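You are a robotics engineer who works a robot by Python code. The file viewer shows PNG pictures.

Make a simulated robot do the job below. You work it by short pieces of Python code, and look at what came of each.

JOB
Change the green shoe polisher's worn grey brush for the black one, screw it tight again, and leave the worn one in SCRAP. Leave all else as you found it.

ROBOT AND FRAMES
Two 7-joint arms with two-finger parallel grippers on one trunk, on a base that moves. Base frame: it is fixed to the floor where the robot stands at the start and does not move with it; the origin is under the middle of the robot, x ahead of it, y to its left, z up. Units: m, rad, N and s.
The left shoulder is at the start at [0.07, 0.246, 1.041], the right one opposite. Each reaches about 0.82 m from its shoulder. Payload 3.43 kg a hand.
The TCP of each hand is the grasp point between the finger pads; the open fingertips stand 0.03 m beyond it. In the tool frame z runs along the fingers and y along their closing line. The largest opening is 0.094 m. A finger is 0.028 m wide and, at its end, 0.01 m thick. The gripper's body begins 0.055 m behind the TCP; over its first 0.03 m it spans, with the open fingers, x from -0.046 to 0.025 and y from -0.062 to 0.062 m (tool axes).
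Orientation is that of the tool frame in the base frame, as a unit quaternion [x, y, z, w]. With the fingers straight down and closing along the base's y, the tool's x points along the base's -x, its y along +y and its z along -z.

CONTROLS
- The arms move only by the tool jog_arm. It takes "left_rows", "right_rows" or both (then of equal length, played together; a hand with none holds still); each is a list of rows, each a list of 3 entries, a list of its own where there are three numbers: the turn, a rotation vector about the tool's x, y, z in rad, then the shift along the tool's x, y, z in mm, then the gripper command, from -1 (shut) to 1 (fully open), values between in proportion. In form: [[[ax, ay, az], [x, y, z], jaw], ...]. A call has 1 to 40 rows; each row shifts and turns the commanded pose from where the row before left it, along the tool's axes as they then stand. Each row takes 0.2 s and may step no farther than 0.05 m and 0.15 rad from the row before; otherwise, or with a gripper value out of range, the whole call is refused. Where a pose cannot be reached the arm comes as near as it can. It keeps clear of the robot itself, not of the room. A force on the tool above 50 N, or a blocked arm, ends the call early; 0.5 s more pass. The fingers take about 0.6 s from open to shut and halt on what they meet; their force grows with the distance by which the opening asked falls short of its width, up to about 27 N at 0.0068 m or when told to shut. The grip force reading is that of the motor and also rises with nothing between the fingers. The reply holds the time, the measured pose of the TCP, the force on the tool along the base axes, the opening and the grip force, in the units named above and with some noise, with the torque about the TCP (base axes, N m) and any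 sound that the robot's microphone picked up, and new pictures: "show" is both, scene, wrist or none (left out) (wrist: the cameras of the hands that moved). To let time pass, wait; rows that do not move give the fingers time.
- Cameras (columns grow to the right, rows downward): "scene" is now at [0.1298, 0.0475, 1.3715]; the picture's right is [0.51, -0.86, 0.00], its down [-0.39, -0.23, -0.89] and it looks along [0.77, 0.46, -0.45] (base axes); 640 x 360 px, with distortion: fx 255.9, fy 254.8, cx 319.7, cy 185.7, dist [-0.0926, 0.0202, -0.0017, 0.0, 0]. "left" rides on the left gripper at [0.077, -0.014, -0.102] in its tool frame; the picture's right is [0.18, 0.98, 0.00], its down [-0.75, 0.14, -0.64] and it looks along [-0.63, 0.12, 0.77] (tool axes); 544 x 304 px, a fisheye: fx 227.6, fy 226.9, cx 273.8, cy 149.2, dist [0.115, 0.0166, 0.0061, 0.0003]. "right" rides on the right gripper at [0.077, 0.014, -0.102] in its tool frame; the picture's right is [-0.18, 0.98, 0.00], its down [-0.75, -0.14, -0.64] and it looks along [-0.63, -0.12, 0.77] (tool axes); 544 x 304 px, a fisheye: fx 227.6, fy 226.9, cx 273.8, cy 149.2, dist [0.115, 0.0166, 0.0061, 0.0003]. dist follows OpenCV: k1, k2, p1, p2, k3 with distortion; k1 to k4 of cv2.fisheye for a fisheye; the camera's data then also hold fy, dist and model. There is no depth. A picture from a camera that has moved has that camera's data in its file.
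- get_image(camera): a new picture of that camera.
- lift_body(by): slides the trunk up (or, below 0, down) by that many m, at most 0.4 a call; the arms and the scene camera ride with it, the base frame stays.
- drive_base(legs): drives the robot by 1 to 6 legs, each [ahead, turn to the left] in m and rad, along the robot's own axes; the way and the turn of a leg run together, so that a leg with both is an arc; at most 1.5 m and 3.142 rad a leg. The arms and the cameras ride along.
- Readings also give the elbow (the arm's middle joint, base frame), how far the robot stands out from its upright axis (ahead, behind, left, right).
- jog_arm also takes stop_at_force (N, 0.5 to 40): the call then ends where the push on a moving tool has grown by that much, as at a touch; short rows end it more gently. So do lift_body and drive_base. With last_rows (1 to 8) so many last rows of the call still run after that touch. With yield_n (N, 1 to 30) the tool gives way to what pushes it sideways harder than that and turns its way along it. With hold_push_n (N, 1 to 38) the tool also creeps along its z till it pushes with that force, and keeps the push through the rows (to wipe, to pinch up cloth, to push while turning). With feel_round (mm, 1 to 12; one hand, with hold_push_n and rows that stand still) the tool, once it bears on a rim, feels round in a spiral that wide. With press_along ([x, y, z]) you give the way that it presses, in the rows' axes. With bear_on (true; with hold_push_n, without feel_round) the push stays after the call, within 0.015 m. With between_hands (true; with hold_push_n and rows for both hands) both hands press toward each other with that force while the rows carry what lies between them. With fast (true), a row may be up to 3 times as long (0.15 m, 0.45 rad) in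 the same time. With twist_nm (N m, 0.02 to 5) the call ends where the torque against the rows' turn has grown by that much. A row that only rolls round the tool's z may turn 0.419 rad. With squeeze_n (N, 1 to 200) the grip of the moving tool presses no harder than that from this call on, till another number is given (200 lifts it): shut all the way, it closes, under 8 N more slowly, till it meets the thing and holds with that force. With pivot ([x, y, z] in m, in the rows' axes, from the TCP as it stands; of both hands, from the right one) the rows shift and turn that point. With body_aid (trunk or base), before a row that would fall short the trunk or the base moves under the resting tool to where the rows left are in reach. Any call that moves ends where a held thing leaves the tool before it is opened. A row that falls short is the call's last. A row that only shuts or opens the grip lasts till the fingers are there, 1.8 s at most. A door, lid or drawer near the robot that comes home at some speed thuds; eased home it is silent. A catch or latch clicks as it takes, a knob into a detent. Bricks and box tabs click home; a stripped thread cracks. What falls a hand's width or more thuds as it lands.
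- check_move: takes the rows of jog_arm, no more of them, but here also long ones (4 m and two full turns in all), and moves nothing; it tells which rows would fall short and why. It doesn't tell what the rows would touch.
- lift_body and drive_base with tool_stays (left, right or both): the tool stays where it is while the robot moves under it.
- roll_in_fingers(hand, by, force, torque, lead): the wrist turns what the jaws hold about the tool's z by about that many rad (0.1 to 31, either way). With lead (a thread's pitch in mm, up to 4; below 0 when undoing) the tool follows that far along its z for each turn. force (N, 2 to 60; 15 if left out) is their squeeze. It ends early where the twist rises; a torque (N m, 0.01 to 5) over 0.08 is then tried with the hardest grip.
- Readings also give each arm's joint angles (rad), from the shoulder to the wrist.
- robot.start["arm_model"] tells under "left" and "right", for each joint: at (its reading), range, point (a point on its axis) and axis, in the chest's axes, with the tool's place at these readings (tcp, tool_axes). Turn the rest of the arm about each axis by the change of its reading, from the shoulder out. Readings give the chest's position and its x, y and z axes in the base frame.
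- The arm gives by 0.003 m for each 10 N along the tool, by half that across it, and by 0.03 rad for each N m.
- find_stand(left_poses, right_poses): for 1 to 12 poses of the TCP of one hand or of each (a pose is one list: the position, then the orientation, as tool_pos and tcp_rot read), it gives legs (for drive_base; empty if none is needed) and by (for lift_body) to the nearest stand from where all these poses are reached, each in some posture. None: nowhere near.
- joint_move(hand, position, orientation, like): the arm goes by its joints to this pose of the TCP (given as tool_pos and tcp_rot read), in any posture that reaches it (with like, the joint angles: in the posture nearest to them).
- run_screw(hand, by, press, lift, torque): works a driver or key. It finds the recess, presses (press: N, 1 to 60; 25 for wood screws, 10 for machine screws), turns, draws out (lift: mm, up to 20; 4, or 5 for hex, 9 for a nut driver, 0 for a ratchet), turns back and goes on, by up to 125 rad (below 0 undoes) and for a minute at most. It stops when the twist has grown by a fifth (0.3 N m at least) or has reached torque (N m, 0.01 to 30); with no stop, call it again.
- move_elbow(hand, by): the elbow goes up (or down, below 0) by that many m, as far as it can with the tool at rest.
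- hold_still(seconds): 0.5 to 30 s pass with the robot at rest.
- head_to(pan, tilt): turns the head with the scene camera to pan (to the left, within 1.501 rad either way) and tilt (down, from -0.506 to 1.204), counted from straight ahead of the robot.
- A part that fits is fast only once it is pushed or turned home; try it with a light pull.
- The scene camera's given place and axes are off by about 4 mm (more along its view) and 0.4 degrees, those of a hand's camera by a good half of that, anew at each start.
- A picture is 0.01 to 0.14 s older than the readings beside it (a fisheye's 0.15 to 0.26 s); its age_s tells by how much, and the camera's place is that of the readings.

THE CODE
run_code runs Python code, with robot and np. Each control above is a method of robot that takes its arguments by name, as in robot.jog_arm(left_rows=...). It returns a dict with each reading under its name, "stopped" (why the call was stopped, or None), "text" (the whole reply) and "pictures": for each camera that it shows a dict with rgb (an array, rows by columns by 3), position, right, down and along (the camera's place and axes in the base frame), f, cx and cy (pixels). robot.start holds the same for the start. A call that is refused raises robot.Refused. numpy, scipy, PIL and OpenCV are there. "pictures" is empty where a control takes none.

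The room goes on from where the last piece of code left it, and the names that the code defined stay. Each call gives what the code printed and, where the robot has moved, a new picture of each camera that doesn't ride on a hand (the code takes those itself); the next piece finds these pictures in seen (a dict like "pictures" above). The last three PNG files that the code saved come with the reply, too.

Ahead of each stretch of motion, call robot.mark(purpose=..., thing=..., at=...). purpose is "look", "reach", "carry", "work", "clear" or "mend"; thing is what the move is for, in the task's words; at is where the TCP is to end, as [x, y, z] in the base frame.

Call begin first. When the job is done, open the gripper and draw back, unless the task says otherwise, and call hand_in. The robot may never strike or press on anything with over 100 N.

Request:
begin()

```text
The code runs in /workdir/runs/start0.
t: 0.0
left_tool_pos: [0.4004, 0.4296, 1.1242]
left_tcp_rot: [0.0, 1.0, 0.0, 0.0]
left_ft_force: [-0.3, -0.4, 0.3]
left_wrist_torque: [-0.02, -0.03, -0.01]
left_gripper_width: 0.0941
left_grip_force: 0.0
left_joint angles: [2.96, -0.185, -0.719, 1.662, 0.808, -1.766, -0.18]
left_elbow: [0.1453, 0.2124, 1.3205]
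right_tool_pos: [0.4881, 0.0319, 1.1818]
right_tcp_rot: [0.0, 1.0, 0.001, 0.001]
right_ft_force: [-0.4, -0.9, -0.4]
right_wrist_torque: [0.01, 0.0, -0.01]
right_gripper_width: 0.0936
right_grip_force: 0.0
right_joint angles: [2.615, -0.26, 0.627, 0.77, 0.695, -2.258, 1.45]
right_elbow: [0.2291, -0.1523, 1.2674]
trunk travel left (down, up): [-0.621, 0.219]
robot x, y, heading: [0.0004, 0.0022, -0.003]
stands out: [0.538, 0.272, 0.492, 0.313]
chest position: [-0.0001, 0.0007, 1.0404]
chest axes: [[1.0, 0.0, -0.0001], [0.0, 1.0, -0.0001], [0.0001, 0.0001, 1.0]]
head pan, tilt: [0.536, 0.471]
at 0 s; pictures: scene
```

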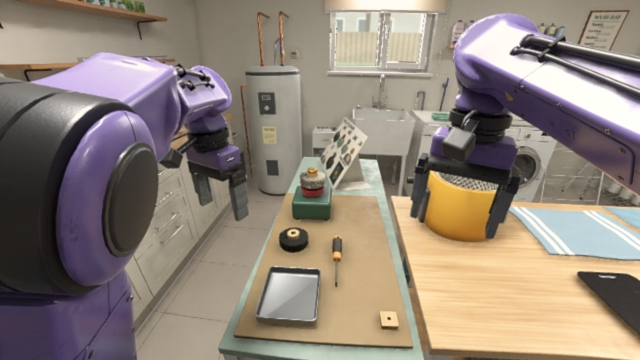

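```python
from PIL import Image
import cv2, json
print(robot.start.keys())
print(robot.start['arm_model'])
def save(p,name,scale=2,crop=None):
    im=Image.fromarray(np.asarray(p['rgb']).astype(np.uint8))
    if crop: im=im.crop(crop)
    im=im.resize((int(im.width*scale),int(im.height*scale)),Image.BICUBIC)
    im.save(name)
P={}
for c in ['scene','left','right']:
    r=robot.get_image(camera=c)
    P[c]=r['pictures'][c]
    print({k:v for k,v in P[c].items() if k!='rgb'})
save(P['scene'],'s.png',5,(210,100,440,360))
save(P['left'],'l.png',2)
save(P['right'],'r.png',2)
```

```text
dict_keys(['stopped', 'text', 't', 'left_tool_pos', 'left_tcp_rot', 'left_ft_force', 'left_wrist_torque', 'left_gripper_width', 'left_grip_force', 'left_joint angles', 'left_elbow', 'right_tool_pos', 'right_tcp_rot', 'right_ft_force', 'right_wrist_torque', 'right_gripper_width', 'right_grip_force', 'right_joint angles', 'right_elbow', 'trunk travel left (down, up)', 'robot x, y, heading', 'stands out', 'chest position', 'chest axes', 'head pan, tilt', 'pictures', 'arm_model'])
{'left': {'at': [2.96008, -0.18553, -0.7189, 1.66138, 0.80721, -1.76662, -0.18047], 'range': [[-1.15192, 2.96706], [-0.40143, 2.56563], [-2.56563, 2.56563], [0.03491, 2.51327], [-2.86234, 2.86234], [-2.86234, 2.86234], [-3.00197, 3.00197]], 'point': [[0.0699, 0.1769, 0.0001], [0.0699, 0.2461, 0.0001], [0.0853, 0.2301, 0.0841], [0.1438, 0.2119, 0.2795], [0.2306, 0.2789, 0.297], [0.3996, 0.4293, 0.2734], [0.3996, 0.4294, 0.2184]], 'axis': [[0.0, -1.0, -0.0001], [-0.9836, 0.0, 0.1804], [-0.1773, 0.1846, -0.9667], [-0.6227, 0.7396, 0.2554], [-0.743, -0.6613, 0.1036], [0.1548, -0.852, 0.5002], [-0.0009, -0.0001, 1.0]], 'slides': [False, False, False, False, False, False, False], 'tcp': [0.3998, 0.4294, 0.0834], 'tool_axes':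 [[-1.0, 0.0003, -0.0009], [0.0003, 1.0, 0.0001], [0.0009, 0.0001, -1.0]]}, 'right': {'at': [2.6152, -0.2597, 0.62675, 0.77056, 0.69482, -2.25776, 1.44967], 'range': [[-1.15192, 2.96706], [-0.40143, 2.56563], [-2.56563, 2.56563], [0.03491, 2.51327], [-2.86234, 2.86234], [-2.86234, 2.86234], [-3.00197, 3.00197]], 'point': [[0.0699, -0.1772, 0.0001], [0.0699, -0.2464, 0.0], [0.112, -0.2241, 0.0726], [0.229, -0.1553, 0.2261], [0.3096, -0.1001, 0.2789], [0.4877, 0.0316, 0.3303], [0.4878, 0.0316, 0.2753]], 'axis': [[0.0, -1.0, -0.0001], [0.8647, 0.0001, -0.5023], [0.4855, 0.2567, 0.8357], [-0.6116, 0.7828, 0.1149], [0.7835, 0.579, 0.2256], [0.8597, -0.1046, -0.4999], [0.0003, 0.0001, -1.0]], 'slides': [False, False, False, False, False, False, False], 'tcp': [0.4878, 0.0316, 0.1403], 'tool_axes': [[-1.0, 0.0, -0.0003], [0.0, 1.0, 0.0001], [0.0003, 0.0001, -1.0]]}}
{'position': array([0.1298, 0.0475, 1.3715]), 'right': array([ 5.107e-01, -8.597e-01,  1.000e-04]), 'down': array([-0.3899, -0.2317, -0.8912]), 'along': array([ 0.7663,  0.4552, -0.4535]), 'f': 255.9, 'cx': 319.7, 'cy': 185.7, 'fy': 254.8, 'dist': array([-0.0926,  0.0202, -0.0017,  0.    ,  0.    ]), 'model': 'radial', 'age_s': 0.04}
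{'position': array([0.3222, 0.4144, 1.2262]), 'right': array([-1.838e-01,  9.830e-01, -8.000e-04]), 'down': array([0.7525, 0.1412, 0.6433]), 'along': array([ 0.6324,  0.1176, -0.7657]), 'f': 227.6, 'cx': 273.8, 'cy': 149.2, 'fy': 226.9, 'dist': array([0.115 , 0.0166, 0.0061, 0.0003]), 'model': 'fisheye', 'age_s': 0.177}
{'position': array([0.4116, 0.0453, 1.2824]), 'right': array([0.1853, 0.9827, 0.001 ]), 'down': array([ 0.7537, -0.1427,  0.6416]), 'along': array([ 0.6306, -0.1181, -0.7671]), 'f': 227.6, 'cx': 273.8, 'cy': 149.2, 'fy': 226.9, 'dist': array([0.115 , 0.0166, 0.0061, 0.0003]), 'model': 'fisheye', 'age_s': 0.255}
at 0 s; pictures: s.png, l.png, r.png
```

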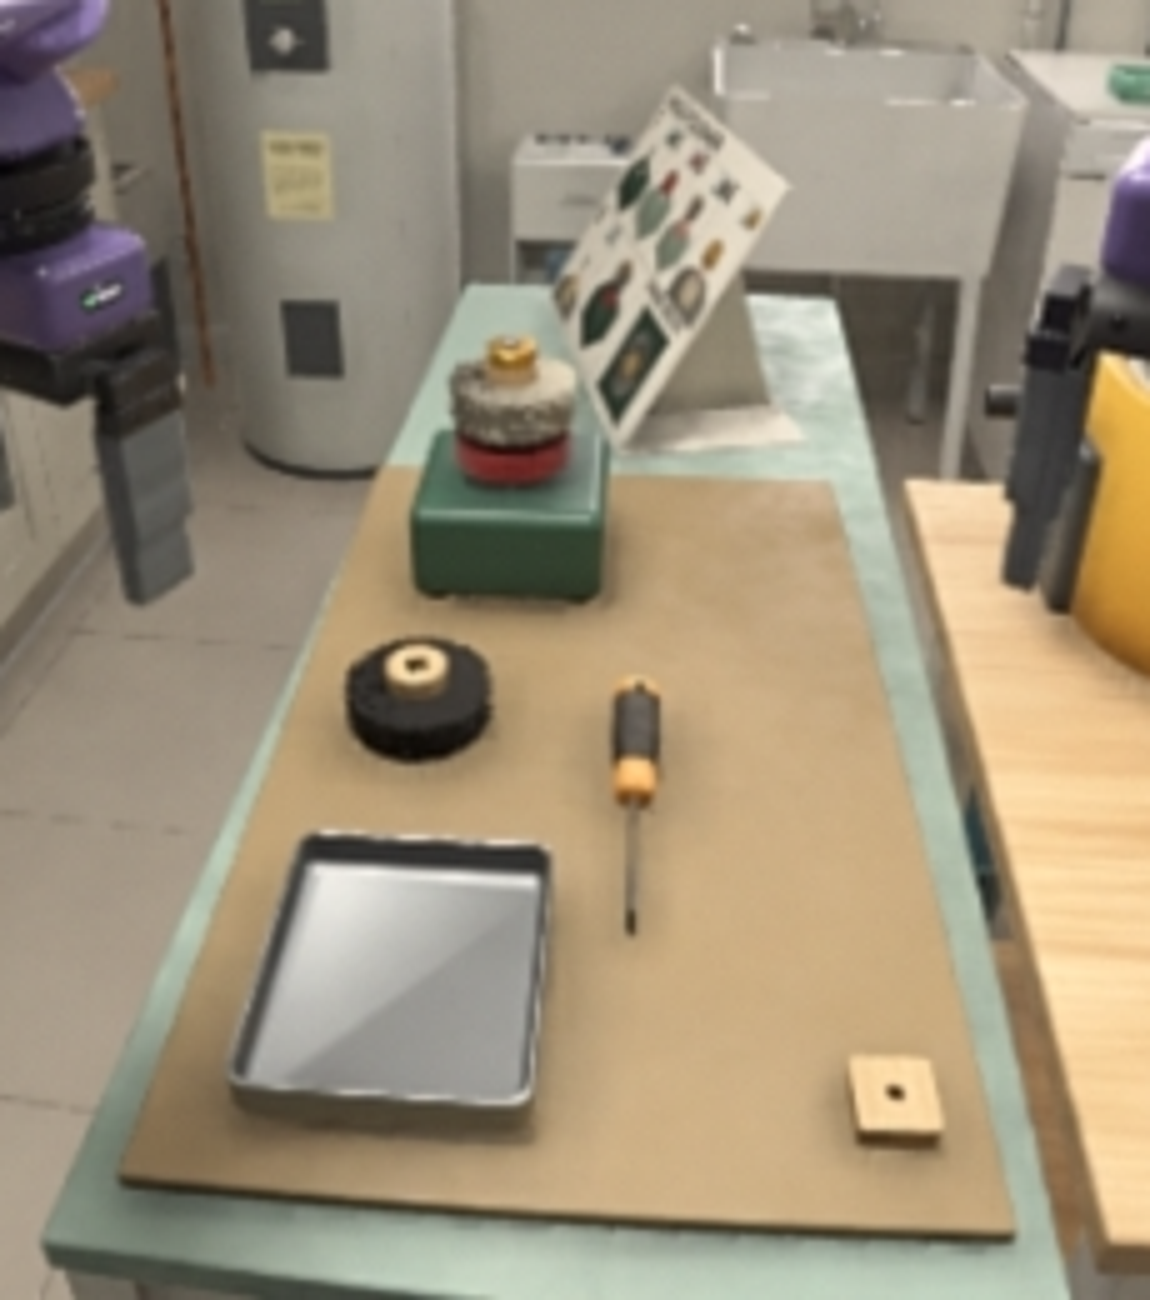

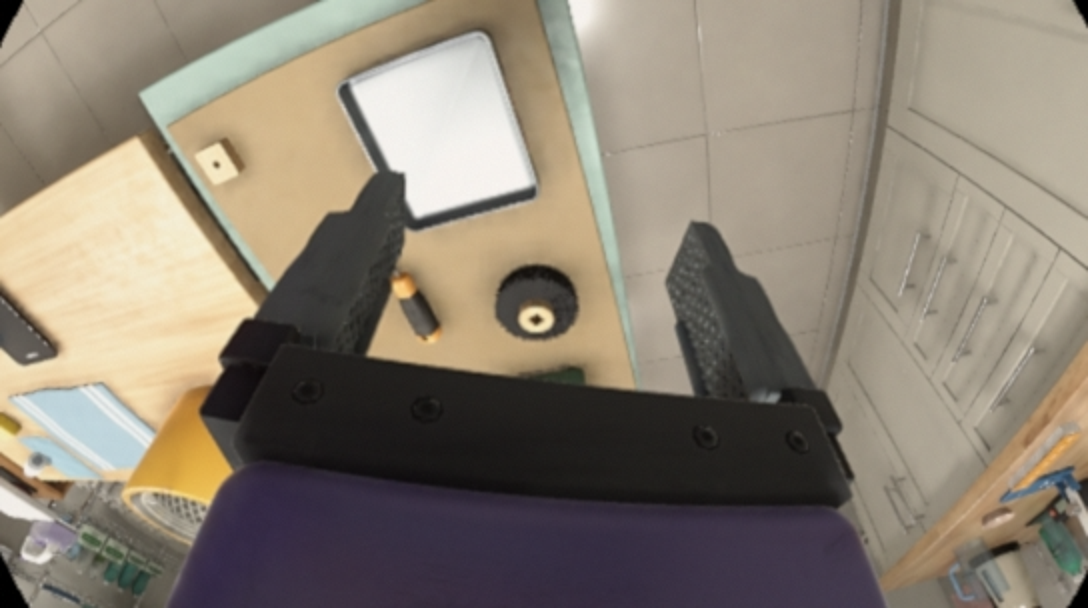

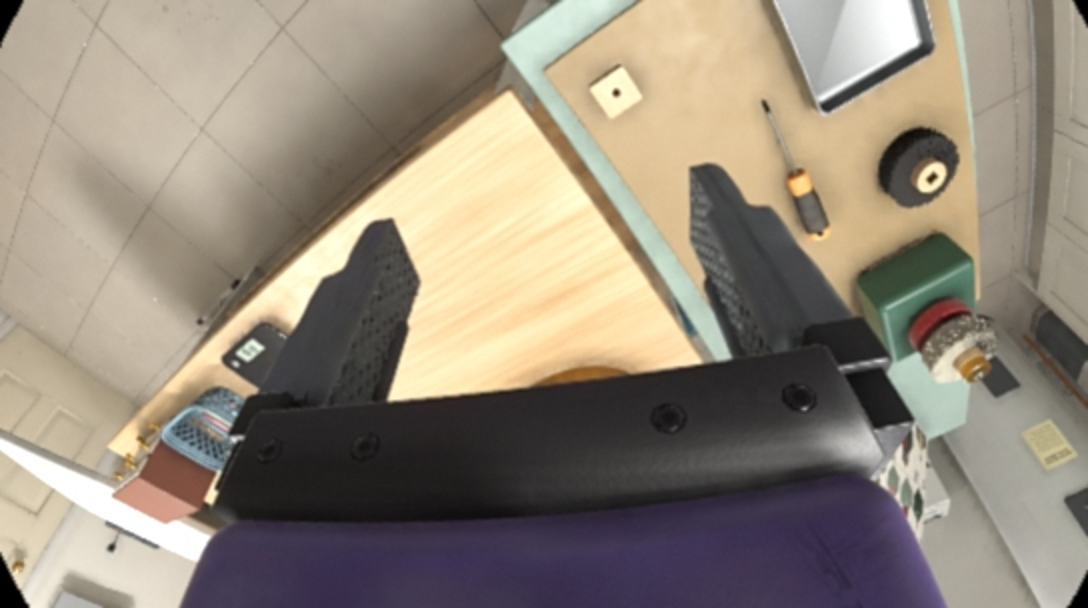

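```python
from scipy.spatial.transform import Rotation as R
def K(p): return np.array([[p['f'],0,p['cx']],[0,p['fy'],p['cy']],[0,0,1.]])
def ray(p,u,v):
    pt=np.array([[[u,v]]],float)
    if p['model']=='fisheye': x=cv2.fisheye.undistortPoints(pt,K(p),np.array(p['dist'],float))[0,0]
    else: x=cv2.undistortPointsIter(pt,K(p),np.array(p['dist'],float),None,None,(cv2.TERM_CRITERIA_COUNT|cv2.TERM_CRITERIA_EPS,100,1e-9))[0,0]
    d=x[0]*p['right']+x[1]*p['down']+p['along']
    return np.array(p['position']),d/np.linalg.norm(d)
def proj(p,X):
    X=np.atleast_2d(np.array(X,float))-p['position']
    Xc=np.stack([X@p['right'],X@p['down'],X@p['along']],1)
    if p['model']=='fisheye': uv,_=cv2.fisheye.projectPoints(Xc[None],np.zeros(3),np.zeros(3),K(p),np.array(p['dist'],float))
    else: uv,_=cv2.projectPoints(Xc,np.zeros(3),np.zeros(3),K(p),np.array(p['dist'],float))
    return uv.reshape(-1,2)
def onz(p,u,v,z):
    o,d=ray(p,u,v); return o+d*(z-o[2])/d[2]
def tri(obs):
    A=np.zeros((3,3));b=np.zeros(3)
    for p,u,v in obs:
        o,d=ray(p,u,v);M=np.eye(3)-np.outer(d,d);A+=M;b+=M@o
    X=np.linalg.solve(A,b)
    return X.round(4),[np.round(proj(p,X)[0]-[u,v],1).tolist() for p,u,v in obs]
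np.set_printoptions(precision=4,suppress=True)
S=lambda x,y:(P['scene'],210+x/5-.5,100+y/5-.5)
L=lambda x,y:(P['left'],x/2-.5,y/2-.5)
Rr=lambda x,y:(P['right'],x/2-.5,y/2-.5)
print('block hole',tri([S(896,1093),L(216,164),Rr(616,93)]))
print('black hub',tri([S(416,664),L(536,319),Rr(932,177)]))
print('drv tip',tri([S(631,935),Rr(764,100)]))
print('drv end',tri([S(638,682),L(432,340),Rr(820,236)]))
print('screw',tri([S(511,343),Rr(980,373)]))
print('mat corner',tri([S(1013,1232),L(168,125),Rr(545,69)]))
print('bench corner',tri([L(139,94),Rr(502,44)]))
print('tray far right',tri([S(550,848),L(412,228),Rr(825,112)]))
print('tray far left',tri([S(305,835),L(537,194),Rr(934,50)]))
print('tray near left',tri([S(232,1085),L(485,32)]))
print('tray near right',tri([S(528,1103),L(339,88)]))
for u,v in [(226,205),(140,325),(180,268),(250,190),(300,193)]:
    print(u,v,onz(P['scene'],u,v,0))
save(P['scene'],'s.png',2.5)
```

```text
block hole (array([0.5433, 0.0963, 0.8152]), [[1.7, 2.0], [-0.6, 0.3], [3.1, 0.3]])
black hub (array([0.6695, 0.4657, 0.8464]), [[1.6, 1.8], [0.5, 0.9], [2.7, 0.0]])
drv tip (array([0.5732, 0.255 , 0.8075]), [[1.5, 1.4], [2.6, 0.3]])
drv end (array([0.7535, 0.3429, 0.8219]), [[1.7, 2.2], [0.1, 0.9], [3.1, 0.5]])
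screw (array([0.9036, 0.5424, 0.9754]), [[0.2, 1.4], [1.4, 1.7]])
mat corner (array([0.5114, 0.0296, 0.7978]), [[1.4, 2.4], [-1.0, 0.5], [3.1, 0.6]])
bench corner (array([ 0.4811, -0.015 ,  0.7787]), [[-0.4, -1.1], [0.6, 1.1]])
tray far right (array([0.5869, 0.3178, 0.8261]), [[0.6, 2.2], [-0.5, 1.4], [2.3, 0.5]])
tray far left (array([0.5241, 0.4414, 0.828 ]), [[1.6, 1.7], [0.5, 1.0], [2.7, -0.5]])
tray near left (array([0.3824, 0.3732, 0.826 ]), [[0.2, -0.2], [0.2, -0.4]])
tray near right (array([0.4466, 0.2485, 0.826 ]), [[-0.1, 0.1], [-0.1, 0.2]])
226 205 [1.566  2.0341 0.    ]
140 325 [0.3411 1.4033 0.    ]
180 268 [0.7587 1.6221 0.    ]
250 190 [1.9424 2.0575 0.    ]
300 193 [2.1789 1.5212 0.    ]
at 0 s; pictures: s.png
```

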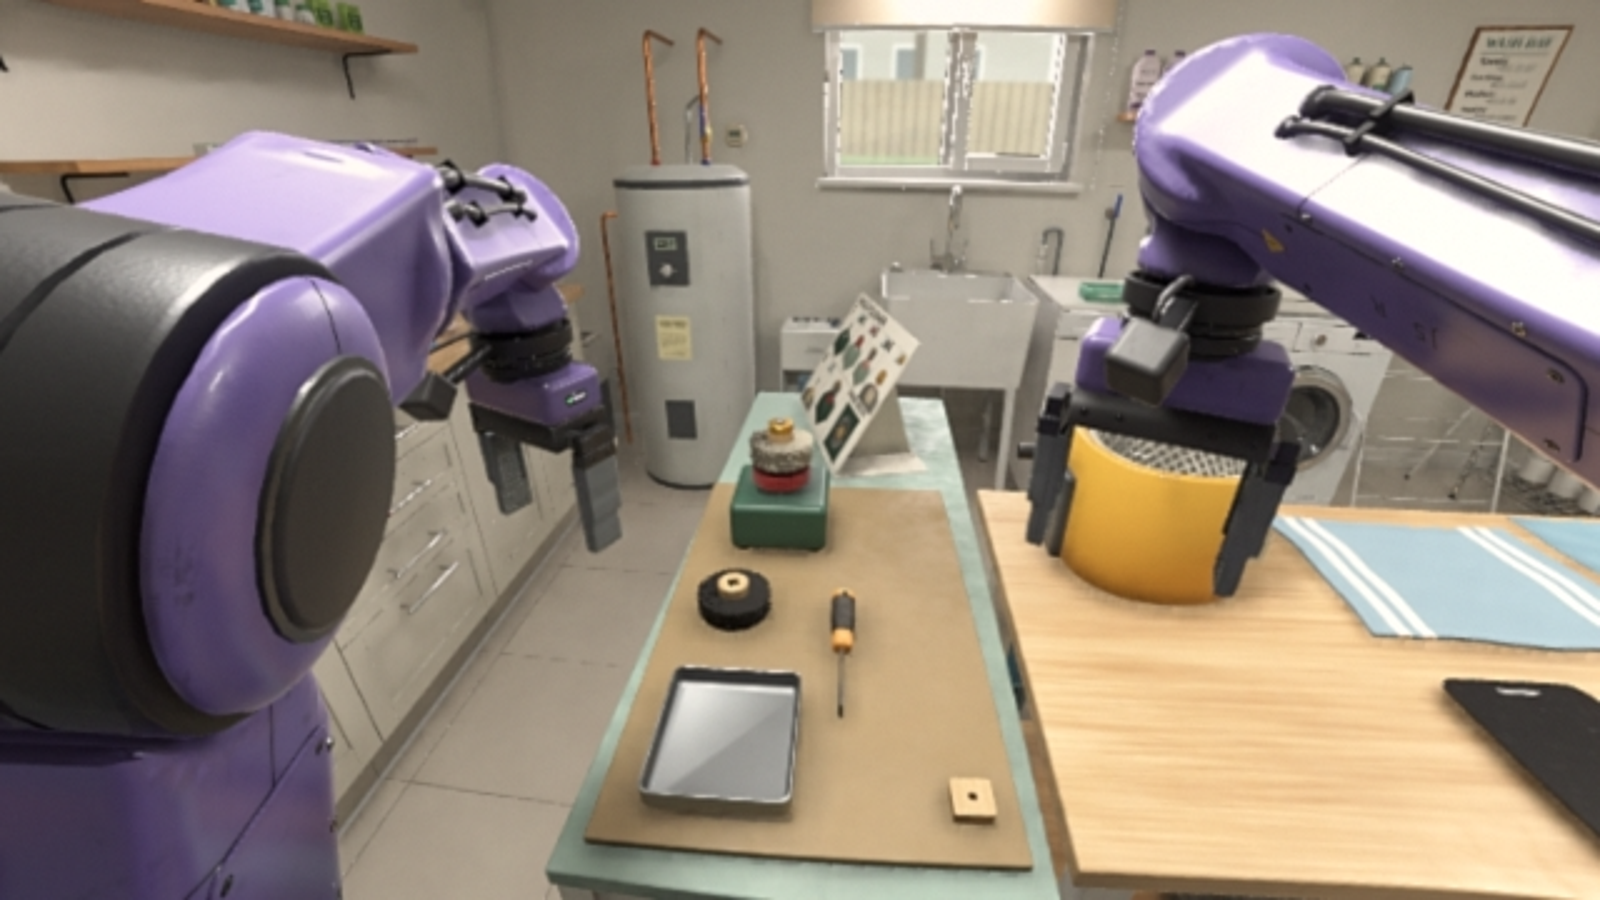

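```python
th=np.radians(26)
U=np.array([np.cos(th),np.sin(th),0]);V=np.array([-np.sin(th),np.cos(th),0]);Z=np.array([0,0,1.])
def uv(X): return np.array([X@U,X@V,X[2]])
def B(u,v,z): return u*U+v*V+z*Z
def avg(c,n=8):
    ps=[robot.get_image(camera=c)['pictures'][c] for _ in range(n)]
    p=dict(ps[-1]);p['rgb']=np.mean([q['rgb'].astype(float) for q in ps],0).round().astype(np.uint8)
    for k in ['position','right','down','along']: p[k]=np.mean([q[k] for q in ps],0)
    return p
def rect(p,O,ex,ey,w,h):
    i,j=np.meshgrid(np.arange(w),np.arange(h))
    X=O+i.reshape(-1,1)*ex+j.reshape(-1,1)*ey
    m=proj(p,X).astype(np.float32)
    d=(X-p['position']);c=d@p['along']/np.linalg.norm(d,axis=1)
    m[c<(0.25 if p['model']=='fisheye' else 0.5)]=-10
    m=m.reshape(h,w,2)
    return cv2.remap(np.asarray(p['rgb']),m[...,0],m[...,1],cv2.INTER_CUBIC)
for nm,o in [('bench near left',S(45,1243)),('bench far left',S(468,285)),('bench far right',S(833,298)),('Lfront',L(565,0)),('Lfront',L(636,380))]:
    print(nm,uv(onz(*o,0.795)))
for o in [L(886,20),L(873,160),L(835,340),L(900,20),L(885,160),L(845,340)]:
    print('cab floor',uv(onz(*o,0)))
for o in [L(1085,368),L(885,575),(P['scene'],580/2.5,290/2.5),(P['scene'],440/2.5,365/2.5)]:
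    print('counter edge',uv(onz(*o,0.88)),uv(onz(*o,0.92)))
im=rect(P['left'],B(-1,1.5,0),U*0.003,-V*0.003,1000,900)
for u in np.arange(-1,2.01,0.25):
    cv2.line(im,(int((u+1)/.003),0),(int((u+1)/.003),899),(255,0,0) if abs(u)<1e-6 else (0,0,255),1)
for v in np.arange(-1,1.51,0.25):
    cv2.line(im,(0,int((1.5-v)/.003)),(999,int((1.5-v)/.003)),(255,0,0) if abs(v)<1e-6 else (0,0,255),1)
Image.fromarray(im).save('a.png')
ps=avg('scene',12); pr=avg('right',12)
save(ps,'b.png',11,(285,110,385,225))
save(pr,'c.png',9,(420,100,520,220))
```

```text
bench near left [0.438  0.2396 0.795 ]
bench far left [1.6716 0.2192 0.795 ]
bench far right [ 1.6648 -0.2442  0.795 ]
Lfront [0.5037 0.2363 0.795 ]
Lfront [1.0053 0.2178 0.795 ]
cab floor [0.763  1.0811 0.    ]
cab floor [1.1837 1.0814 0.    ]
cab floor [1.9977 1.0559 0.    ]
cab floor [0.768  1.1253 0.    ]
cab floor [1.1916 1.1257 0.    ]
cab floor [2.0127 1.1045 0.    ]
counter edge [1.142  0.9955 0.88  ] [1.0645 0.9072 0.92  ]
counter edge [2.2122 0.9168 0.88  ] [2.0111 0.8375 0.92  ]
counter edge [2.4891 1.0143 0.88  ] [2.2977 0.9306 0.92  ]
counter edge [1.5808 1.0231 0.88  ] [1.4633 0.9387 0.92  ]
at 0 s; pictures: a.png, b.png, c.png
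```

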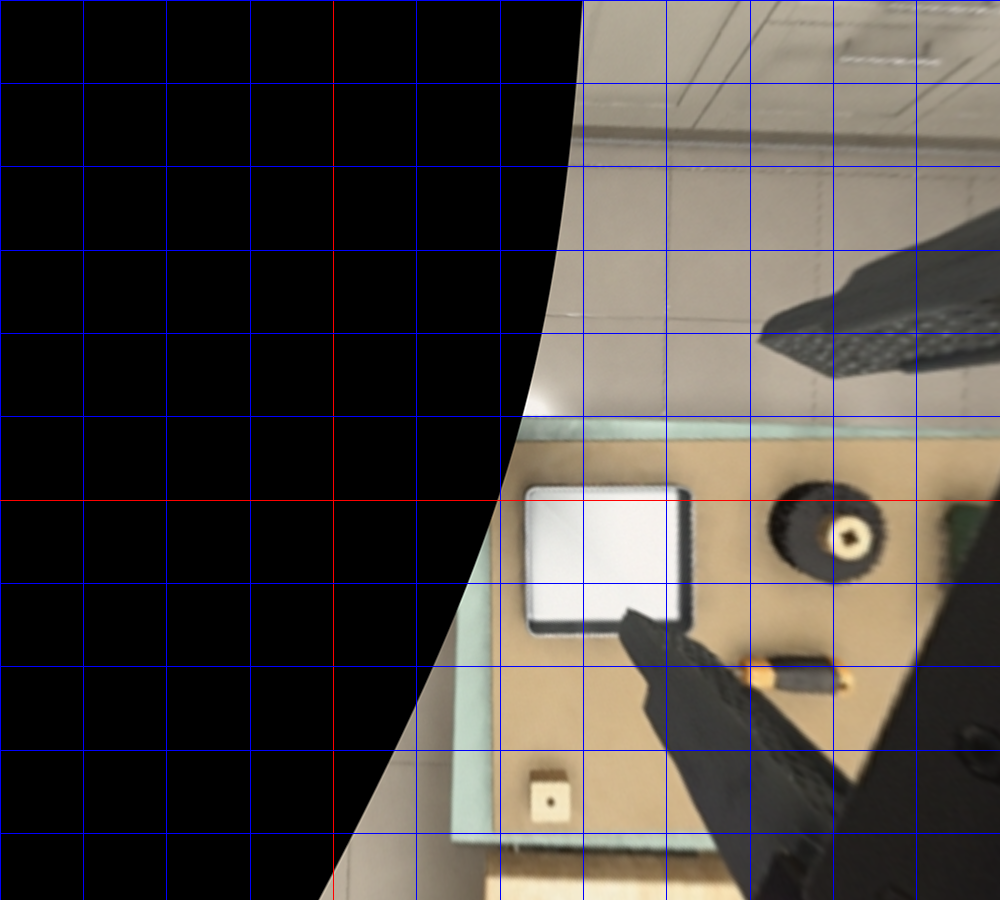

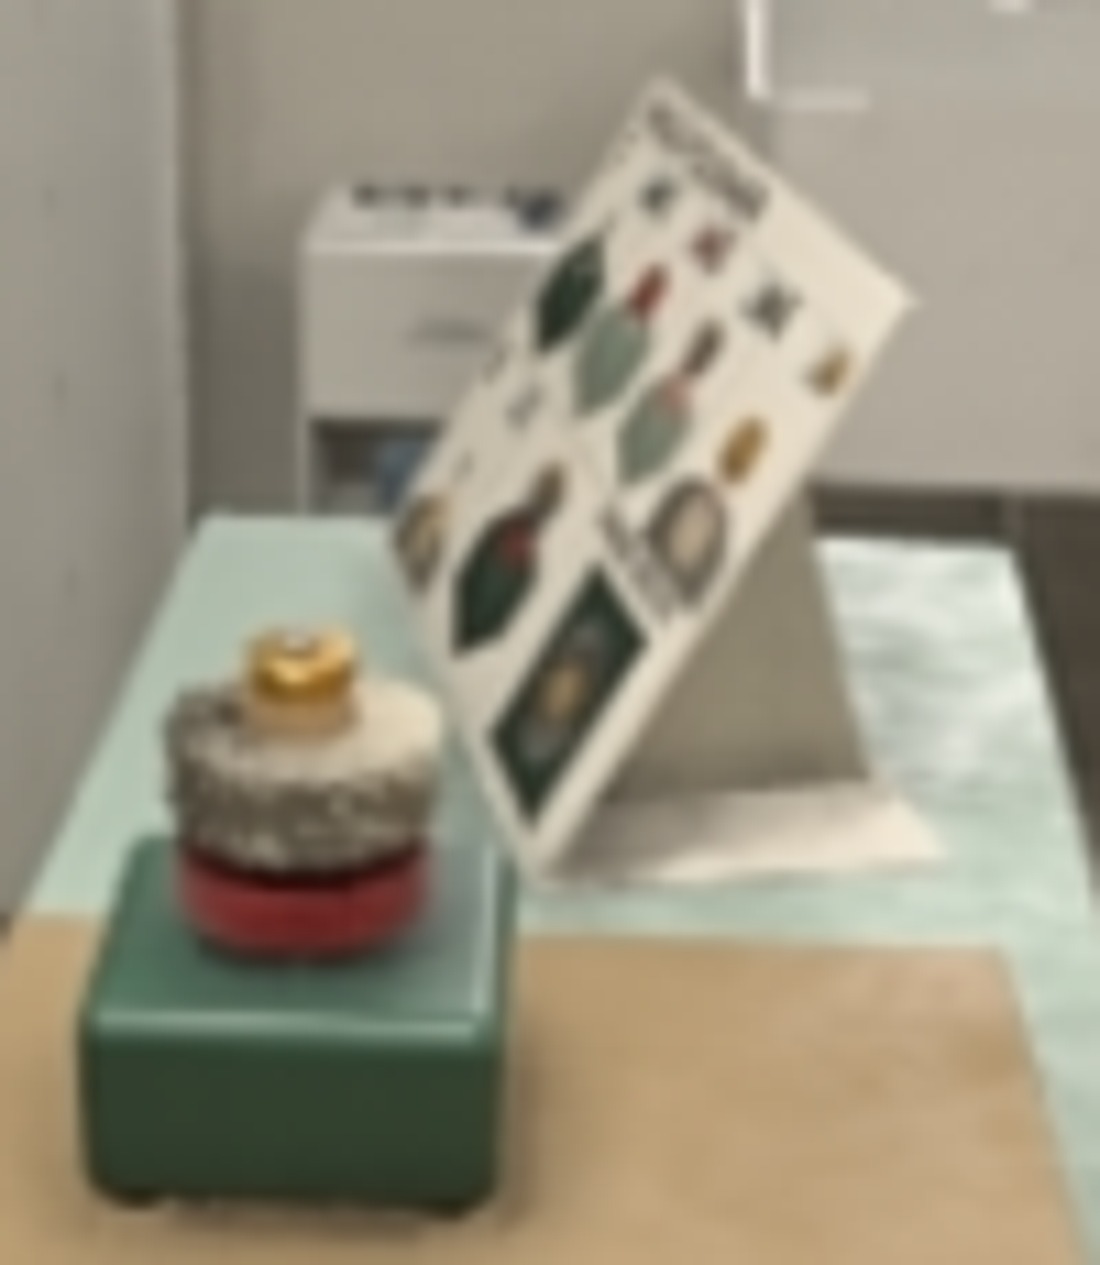

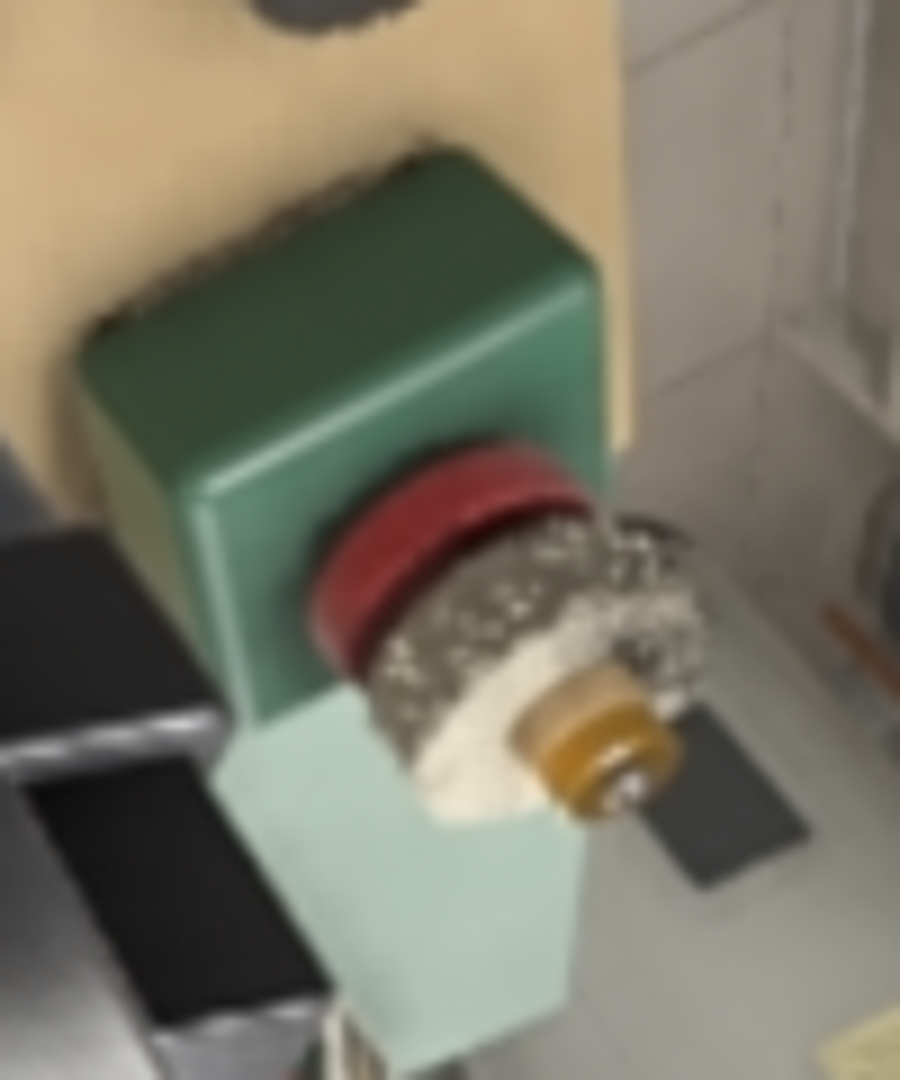

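```python
robot.mark(purpose='look',thing='the way to the shoe polisher',at=[0.4004,0.4296,1.1242])
r=robot.head_to(pan=1.5,tilt=0.6)
print(r['text'])
```

```text
t: 1.6
left_tool_pos: [0.4004, 0.4296, 1.1242]
left_tcp_rot: [0.0, 1.0, 0.0, 0.0]
left_ft_force: [-0.4, -0.3, 0.1]
left_wrist_torque: [0.04, -0.01, 0.0]
left_gripper_width: 0.0941
left_grip_force: 0.1
left_joint angles: [2.96, -0.185, -0.719, 1.662, 0.808, -1.766, -0.18]
left_elbow: [0.1453, 0.2124, 1.3205]
right_tool_pos: [0.4881, 0.0319, 1.1818]
right_tcp_rot: [0.0, 1.0, 0.001, 0.001]
right_ft_force: [0.3, -0.2, -0.9]
right_wrist_torque: [-0.03, -0.02, 0.02]
right_gripper_width: 0.0936
right_grip_force: 0.0
right_joint angles: [2.615, -0.26, 0.627, 0.77, 0.695, -2.258, 1.45]
right_elbow: [0.2291, -0.1523, 1.2674]
trunk travel left (down, up): [-0.621, 0.219]
robot x, y, heading: [0.0004, 0.0022, -0.003]
stands out: [0.538, 0.272, 0.492, 0.313]
chest position: [-0.0001, 0.0008, 1.0404]
chest axes: [[1.0, 0.0, -0.0001], [0.0, 1.0, -0.0001], [0.0001, 0.0001, 1.0]]
head pan, tilt: [1.497, 0.602]
at 2 s; pictures: scene
```

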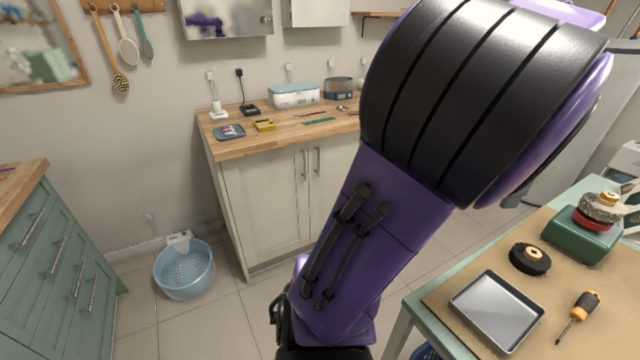

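```python
p=seen['scene'];P['s2']=p
print({k:v for k,v in p.items() if k!='rgb'})
for nm,(a,b),z in [('counter corner',(215,156),0.9),('counter edge',(358,126),0.9),('cab foot',(249,283),0),('cab foot',(295,262),0),('bench corner',(402,299),0.795),('green corner',(48,158),0.9),('basket',(210,290),0.0)]:
    print(nm,uv(onz(p,a,b,z)))
save(p,'a.png',5,(380,170,640,360))
AM=robot.start['arm_model']
def fk(h,q,full=False):
    m=AM[h];Rm=np.eye(3);t=np.zeros(3);pts=[];axs=[]
    for i in range(7):
        a=np.array(m['axis'][i]);a=a/np.linalg.norm(a);pt=np.array(m['point'][i])
        pts.append(Rm@pt+t);axs.append(Rm@a)
        d=q[i]-m['at'][i]
        Kx=np.array([[0,-a[2],a[1]],[a[2],0,-a[0]],[-a[1],a[0],0]])
        Ri=np.eye(3)+np.sin(d)*Kx+(1-np.cos(d))*Kx@Kx
        t=t+Rm@(pt-Ri@pt);Rm=Rm@Ri
    pos=Rm@np.array(m['tcp'])+t;Rt=Rm@np.array(m['tool_axes']).T
    return (pos,Rt,np.array(pts),np.array(axs)) if full else (pos,Rt)
def ik(h,pos,Rt,q0,it=80):
    q=np.array(q0,float);rg=np.array(AM[h]['range'])
    for _ in range(it):
        p_,R_,pts,axs=fk(h,q,True)
        e=np.r_[pos-p_,0.3*R.from_matrix(Rt@R_.T).as_rotvec()]
        if np.linalg.norm(e)<2e-4: break
        J=np.vstack([np.cross(axs,p_-pts).T,0.3*axs.T])
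        dq=J.T@np.linalg.solve(J@J.T+1e-3*np.eye(6),e)
        dq*=min(1,0.4/np.abs(dq).max())
        q=np.clip(q+dq,rg[:,0]+0.02,rg[:,1]-0.02)
    return q,np.linalg.norm(e)
for h in ['left','right']:
    print(fk(h,np.zeros(7),True))
```

```text
{'position': array([0.0567, 0.0894, 1.3596]), 'right': array([ 0.9974, -0.0726, -0.0001]), 'down': array([-0.0412, -0.5646, -0.8243]), 'along': array([ 0.0598,  0.8221, -0.5661]), 'f': 255.9, 'cx': 319.7, 'cy': 185.7, 'fy': 254.8, 'dist': array([-0.0926,  0.0202, -0.0017,  0.    ,  0.    ]), 'model': 'radial', 'age_s': 0.043}
counter corner [0.1766 1.016  0.9   ]
counter edge [0.8458 0.9853 0.9   ]
cab foot [0.1801 1.0709 0.    ]
cab foot [0.4964 1.0782 0.    ]
bench corner [0.4311 0.2479 0.795 ]
green corner [-0.4576  1.3813  0.9   ]
basket [-0.0435  1.1363 -0.    ]
(array([ 0.0701,  0.2463, -0.8138]), array([[-1.    , -0.    ,  0.0002],
       [-0.    ,  1.    ,  0.    ],
       [-0.0002,  0.    , -1.    ]]), array([[ 0.0699,  0.1769,  0.0001],
       [ 0.0699,  0.2461,  0.0001],
       [ 0.0699,  0.2461, -0.0868],
       [ 0.0403,  0.2462, -0.2894],
       [ 0.07  ,  0.2462, -0.3964],
       [ 0.07  ,  0.2462, -0.6238],
       [ 0.07  ,  0.2463, -0.6788]]), array([[ 0.    , -1.    , -0.0001],
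       [ 1.    ,  0.    ,  0.0001],
       [-0.0001, -0.0001,  1.    ],
       [-0.    ,  1.    ,  0.0001],
       [-0.0001, -0.0001,  1.    ],
       [-0.    , -0.866 ,  0.5001],
       [-0.0002, -0.    ,  1.    ]]))
(array([ 0.07  , -0.2464, -0.8138]), array([[-1.    ,  0.    ,  0.0001],
       [ 0.    ,  1.    ,  0.0001],
       [-0.0001,  0.0001, -1.    ]]), array([[ 0.0699, -0.1772,  0.0001],
       [ 0.0699, -0.2464,  0.0002],
       [ 0.0699, -0.2464, -0.0867],
       [ 0.0403, -0.2464, -0.2894],
       [ 0.0699, -0.2464, -0.3964],
       [ 0.07  , -0.2463, -0.6238],
       [ 0.07  , -0.2464, -0.6788]]), array([[ 0.    , -1.    , -0.0001],
       [-1.    ,  0.    , -0.0001],
       [ 0.0001,  0.0001, -1.    ],
       [-0.    ,  1.    ,  0.0001],
       [ 0.0001,  0.    , -1.    ],
       [ 0.    , -0.8659, -0.5003],
       [ 0.0001,  0.0001, -1.    ]]))
at 2 s; pictures: a.png
```

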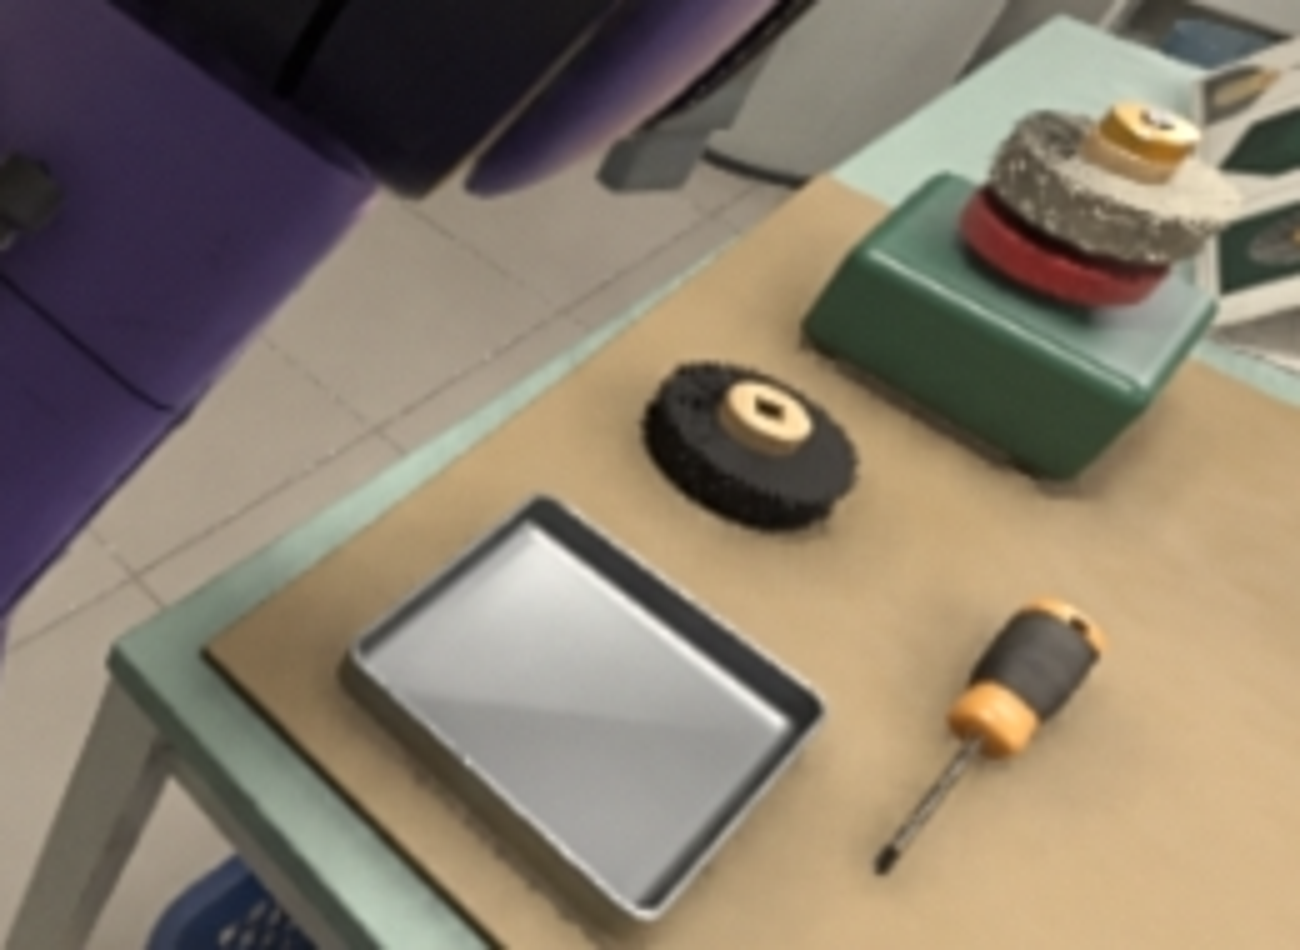

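```python
c=lambda x,y:(285+x/11-.5,110+y/11-.5)
bn=onz(ps,*c(540,880),0.797);bf=onz(ps,*c(388,545),0.797)
print(uv(bn),uv(bf),np.linalg.norm(bn-bf))
e=(bf-bn)/np.linalg.norm(bf-bn)
tops=[]
for b_,px in [(bn,(915,300)),(bf,(658,75))]:
    o,d=ray(ps,*c(*px));t=((b_-o)@e)/(d@e);X=o+t*d;tops.append(X);print(uv(X),np.linalg.norm(X-b_))
H=cv2.getPerspectiveTransform(np.float32([c(658,75),c(915,300),c(540,880),c(388,545)]),np.float32([[0,0],[900,0],[900,700],[0,700]]))
Image.fromarray(cv2.warpPerspective(ps['rgb'],H,(900,700),flags=cv2.INTER_CUBIC)).save('a.png')
```

```text
[1.2279 0.0086 0.797 ] [1.6296 0.1083 0.797 ] 0.41391025877321985
[ 1.2639 -0.1365  1.0516] 0.29525364485828937
[ 1.6649 -0.0338  1.0581] 0.2993718299055969
at 2 s; pictures: a.png
```

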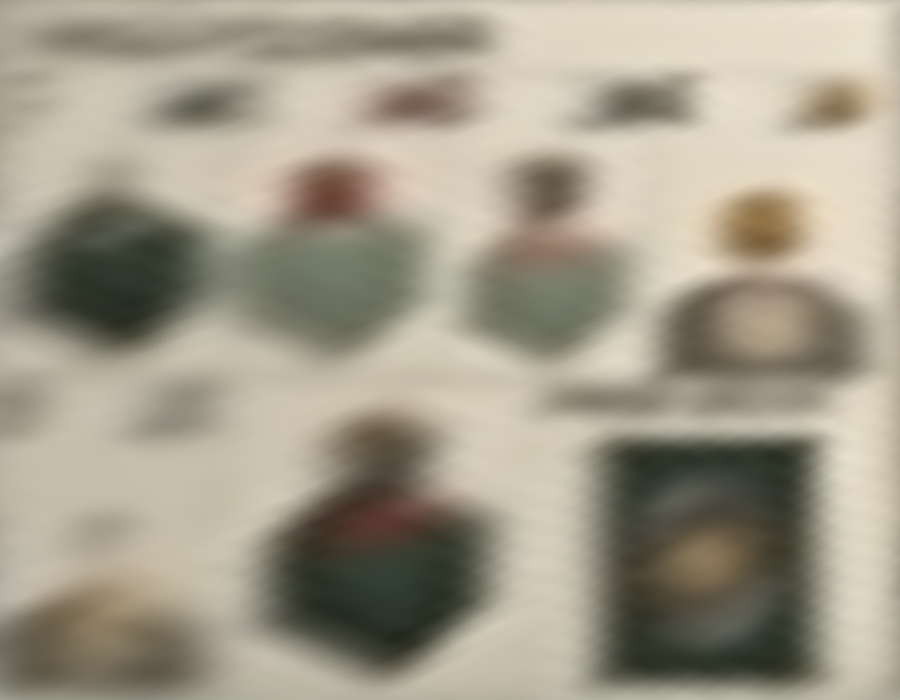

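```python
th=np.radians(25.2)
U=np.array([np.cos(th),np.sin(th),0]);V=np.array([-np.sin(th),np.cos(th),0])
for nm,X in dict(block=[0.5433,0.0963,0.8152],black=[0.6695,0.4657,0.8464],tip=[0.5732,0.255,0.8075],end=[0.7535,0.3429,0.8219],screw=[0.9036,0.5424,0.9754]).items(): print(nm,uv(np.array(X)))
def Rt(z,x):
    z=np.array(z,float);z/=np.linalg.norm(z);x=np.array(x,float);x=x-z*(x@z);x/=np.linalg.norm(x)
    return np.stack([x,np.cross(z,x),z],1)
def az(a): return np.cos(np.radians(a))*U+np.sin(np.radians(a))*V
rng=np.random.default_rng(0)
def sols(h,pos,Rm,cp,cR,n=12):
    out=[];rg=np.array(AM[h]['range'])
    for _ in range(n):
        q,e=ik(h,cR.T@(pos-cp),cR.T@Rm,rng.uniform(rg[:,0],rg[:,1]),50)
        if e<1e-3: out.append((min((q-rg[:,0]).min(),(rg[:,1]-q).min()),q))
    return sorted(out,key=lambda s:-s[0])
poses=[('drv','right',B(0.75,-0.012,0.84),Rt(-Z,-U)),('drv2','right',B(0.75,-0.012,0.84),Rt(-Z,U)),('cap','right',B(1.05,0.105,0.99),Rt(-Z,az(120))),('capup','right',B(1.05,0.105,1.06),Rt(-Z,az(120))),
('tray','right',B(0.59,0.11,0.87),Rt(-Z,V)),('black','right',B(0.805,0.136,0.86),Rt(-Z,V)),('block','right',B(0.53,-0.145,0.85),Rt(-Z,V)),('screw','left',B(1.05,0.105,1.15),Rt(-Z,V))]
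cR=R.from_euler('z',th-np.pi/2).as_matrix()
import time;t0=time.time()
for su,sv,sz in [(0.93,0.55,1.14),(0.93,0.55,1.22),(0.93,0.48,1.14),(0.93,0.48,1.22)]:
    print(su,sv,sz)
    for nm,h,pos,Rm in poses:
        s=sols(h,pos,Rm,B(su,sv,sz),cR,10)
        print('  ',nm,len(s),(round(s[0][0],2),s[0][1].round(2)) if s else None)
print(time.time()-t0)
```

```text
block [ 0.5326 -0.1442  0.8152]
black [0.8041 0.1363 0.8464]
tip [ 0.6272 -0.0133  0.8075]
end [ 0.8278 -0.0106  0.8219]
screw [1.0485 0.106  0.9754]
0.93 0.55 1.14
   drv 7 (np.float64(0.83), array([ 1.91,  0.43,  0.73,  1.44, -0.79, -1.13, -0.54]))
   drv2 7 (np.float64(1.01), array([ 1.62,  0.61,  1.18,  1.44,  1.25,  1.45, -1.17]))
   cap 4 (np.float64(0.35), array([ 1.6 , -0.05,  1.65,  1.34, -0.88, -2.03,  1.55]))
   capup 3 (np.float64(0.34), array([ 1.76, -0.07,  1.68,  1.29, -0.69, -2.13,  1.58]))
   tray 4 (np.float64(0.08), array([ 2.31, -0.32, -0.47,  2.  ,  1.19, -0.8 , -0.77]))
   black 6 (np.float64(0.46), array([ 2.25,  0.32,  0.57,  2.05, -0.92, -0.82,  1.39]))
   block 0 None
   screw 2 (np.float64(0.16), array([ 1.97,  0.67,  1.67,  1.77,  1.09,  2.34, -2.84]))
0.93 0.55 1.22
   drv 3 (np.float64(0.05), array([ 1.9 , -0.34, -0.21,  1.31, -2.82,  0.75,  1.2 ]))
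   drv2 5 (np.float64(0.89), array([ 1.56,  0.49,  1.  ,  1.31,  1.4 ,  1.19, -1.12]))
   cap 6 (np.float64(0.27), array([ 1.86, -0.13,  1.14,  1.34, -0.75, -1.43,  1.22]))
   capup 4 (np.float64(0.3), array([ 1.98, -0.1 ,  1.22,  1.35, -0.61, -1.55,  1.24]))
   tray 7 (np.float64(0.32), array([ 0.58,  1.19,  2.24,  1.89, -1.45, -1.7 ,  1.13]))
   black 5 (np.float64(0.57), array([ 1.15,  0.76,  1.53,  1.94, -1.48, -1.65,  1.73]))
   block 0 None
   screw 2 (np.float64(0.41), array([ 2.38,  0.61,  1.02,  1.9 ,  1.68,  1.64, -2.6 ]))
0.93 0.48 1.14
   drv 4 (np.float64(0.49), array([0.9 , 0.74, 2.07, 1.78, 0.41, 2.07, 1.76]))
   drv2 3 (np.float64(0.52), array([ 2.2 ,  0.25,  0.37,  1.78, -0.6 , -0.75,  2.48]))
   cap 3 (np.float64(0.4), array([ 1.65, -0.01,  1.61,  1.6 , -0.85, -1.97,  1.73]))
   capup 3 (np.float64(0.39), array([ 1.89, -0.01,  1.59,  1.54, -0.62, -1.95,  1.67]))
   tray 4 (np.float64(0.26), array([ 2.5 , -0.13, -0.36,  2.25,  0.94, -0.5 , -0.86]))
   black 4 (np.float64(0.02), array([ 0.52,  0.68,  2.27,  2.29, -0.13,  2.56, -2.98]))
   block 7 (np.float64(0.9), array([ 1.66,  0.71,  1.01,  0.93, -0.79, -1.44,  0.55]))
   screw 3 (np.float64(0.3), array([ 1.88,  0.74,  1.85,  2.01,  1.07,  2.44, -2.71]))
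0.93 0.48 1.22
   drv 4 (np.float64(0.86), array([ 1.81,  0.49,  0.68,  1.65, -1.11, -0.92, -0.35]))
   drv2 3 (np.float64(0.86), array([ 1.51,  0.69,  1.11,  1.65,  1.12,  1.27, -0.92]))
   cap 4 (np.float64(0.4), array([ 1.39, -0.01,  1.62,  1.6 , -1.1 , -1.98,  1.73]))
   capup 2 (np.float64(0.28), array([ 2.2 , -0.13,  1.13,  1.6 ,  1.88,  1.33, -2.61]))
   tray 5 (np.float64(0.37), array([ 2.37,  0.71, -0.03,  2.14, -1.28, -0.55,  0.98]))
   black 3 (np.float64(0.34), array([ 1.72,  0.64,  0.86,  2.18, -1.52, -1.17,  1.89]))
   block 4 (np.float64(0.71), array([ 1.33,  0.65,  1.4 ,  0.74, -1.05, -1.43,  0.5 ]))
   screw 2 (np.float64(0.02), array([ 1.34,  0.68,  2.18,  2.15, -0.19, -2.84,  2.72]))
2.663766860961914
at 2 s; pictures: none, as the robot has not moved
```

```python
last={}
def show(r,keys=None):
    global last
    last=r
    print('t',r.get('t'),'stopped:',r['stopped'])
    for h in ['left','right']:
        Rm=R.from_quat(r[h+'_tcp_rot']).as_matrix()
        print(h,'uvz',uv(np.array(r[h+'_tool_pos'])),'x',uv(Rm[:,0]).round(3),'z',uv(Rm[:,2]).round(3),'w',r[h+'_gripper_width'],'g',r[h+'_grip_force'],'F',uv(np.array(r[h+'_ft_force'])).round(1),'T',uv(np.array(r[h+'_wrist_torque'])).round(2),'q',r[h+'_joint angles'],'elb',uv(np.array(r[h+'_elbow'])).round(2))
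    x,y,hd=r['robot x, y, heading'];print('base',uv(np.array([x,y,0]))[:2],np.degrees(hd-th).round(1),'chest z',r['chest position'][2])
    known=('t:','left_','right_','trunk travel','robot x','stands out','chest','head pan')
    for l in r['text'].splitlines():
        if not l.startswith(known): print('  |',l)
robot.mark(purpose='reach',thing='shoe polisher',at=B(0.96,0.07,1.36).tolist())
r=robot.head_to(pan=-0.15,tilt=0.8)
r=robot.lift_body(by=0.18)
a=np.radians(82)
r=robot.drive_base(legs=[[0,th+a+0.003],[0.30,0],[0.38*a,-a]])
show(r)
```

```text
t 18.1 stopped: None
left uvz [0.8272 1.0476 1.3034] x [-1.     0.011 -0.002] z [ 0.002 -0.    -1.   ] w 0.0941 g 0.0 F [ 0.7 -0.4  0.6] T [-0.01 -0.03  0.01] q [2.96, -0.183, -0.717, 1.66, 0.805, -1.766, -0.18] elb [0.57 0.84 1.5 ]
right uvz [0.9107 0.6494 1.3607] x [-1.     0.012 -0.002] z [ 0.002 -0.    -1.   ] w 0.0936 g 0.0 F [-0.1  1.3  0. ] T [ 0.02 -0.02  0.01] q [2.545, -0.185, 0.845, 0.768, 0.501, -2.293, 1.562] elb [0.66 0.45 1.44]
base [0.4202 0.6234] -0.7 chest z 1.2202
  | cut short: leg 3
at 18 s; pictures: scene
```

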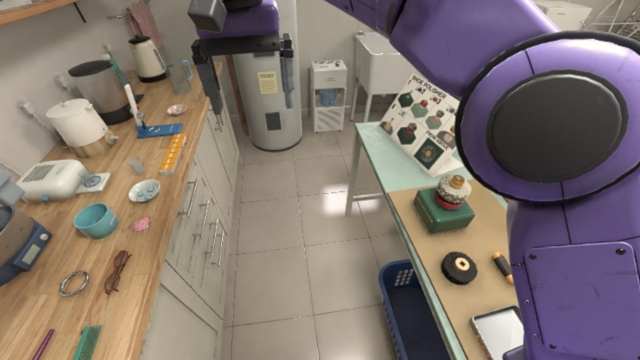

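```python
print(r['text'])
p=avg('scene',8);P['s3']=p
for nm,(a,b),z in [('basket rim',(380,272),0.2),('basket rim',(392,358),0.2),('basket rim',(380,272),0.3),('basket rim',(392,358),0.3),('leg foot',(349,214),0),('bench far corner',(355,123),0.795),('bench edge',(458,358),0.795),('counter',(138,358),0.9),('counter',(209,105),0.9),('black hub',(463,263.5),0.846),('screw',(457.5,180),0.975)]:
    print(nm,uv(onz(p,a,b,z)))
save(p,'a.png',4,(330,60,560,360))
pr=avg('right',6);save(pr,'b.png',2)
```

```text
t: 18.1
left_tool_pos: [0.3024, 1.3001, 1.3034]
left_tcp_rot: [-0.213, 0.977, 0.0, 0.001]
left_ft_force: [0.8, -0.1, 0.6]
left_wrist_torque: [0.0, -0.03, 0.01]
left_gripper_width: 0.0941
left_grip_force: 0.0
left_joint angles: [2.96, -0.183, -0.717, 1.66, 0.805, -1.766, -0.18]
left_elbow: [0.1564, 0.9972, 1.4975]
right_tool_pos: [0.5475, 0.9753, 1.3607]
right_tcp_rot: [-0.212, 0.977, 0.0, 0.001]
right_ft_force: [-0.6, 1.1, 0.0]
right_wrist_torque: [0.03, -0.01, 0.01]
right_gripper_width: 0.0936
right_grip_force: 0.0
right_joint angles: [2.545, -0.185, 0.845, 0.768, 0.501, -2.293, 1.562]
right_elbow: [0.4078, 0.6903, 1.4428]
trunk travel left (down, up): [-0.801, 0.039]
robot x, y, heading: [0.1148, 0.743, 0.428]
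stands out: [0.541, 0.272, 0.491, 0.31]
chest position: [0.1161, 0.7431, 1.2202]
chest axes: [[0.9101, 0.4143, -0.0008], [-0.4143, 0.9101, 0.0002], [0.0008, 0.0001, 1.0]]
head pan, tilt: [-0.148, 0.801]
cut short: leg 3
basket rim [1.1102 0.1843 0.2   ]
basket rim [0.698  0.2579 0.2   ]
basket rim [1.068  0.2164 0.3   ]
basket rim [0.687  0.2845 0.3   ]
leg foot [1.6804 0.2045 0.    ]
bench far corner [1.6717 0.241  0.795 ]
bench edge [0.5995 0.2531 0.795 ]
counter [0.6973 0.9818 0.9   ]
counter [1.8006 0.9754 0.9   ]
black hub [0.8175 0.1423 0.846 ]
screw [1.031  0.0957 0.975 ]
at 18 s; pictures: a.png, b.png
```

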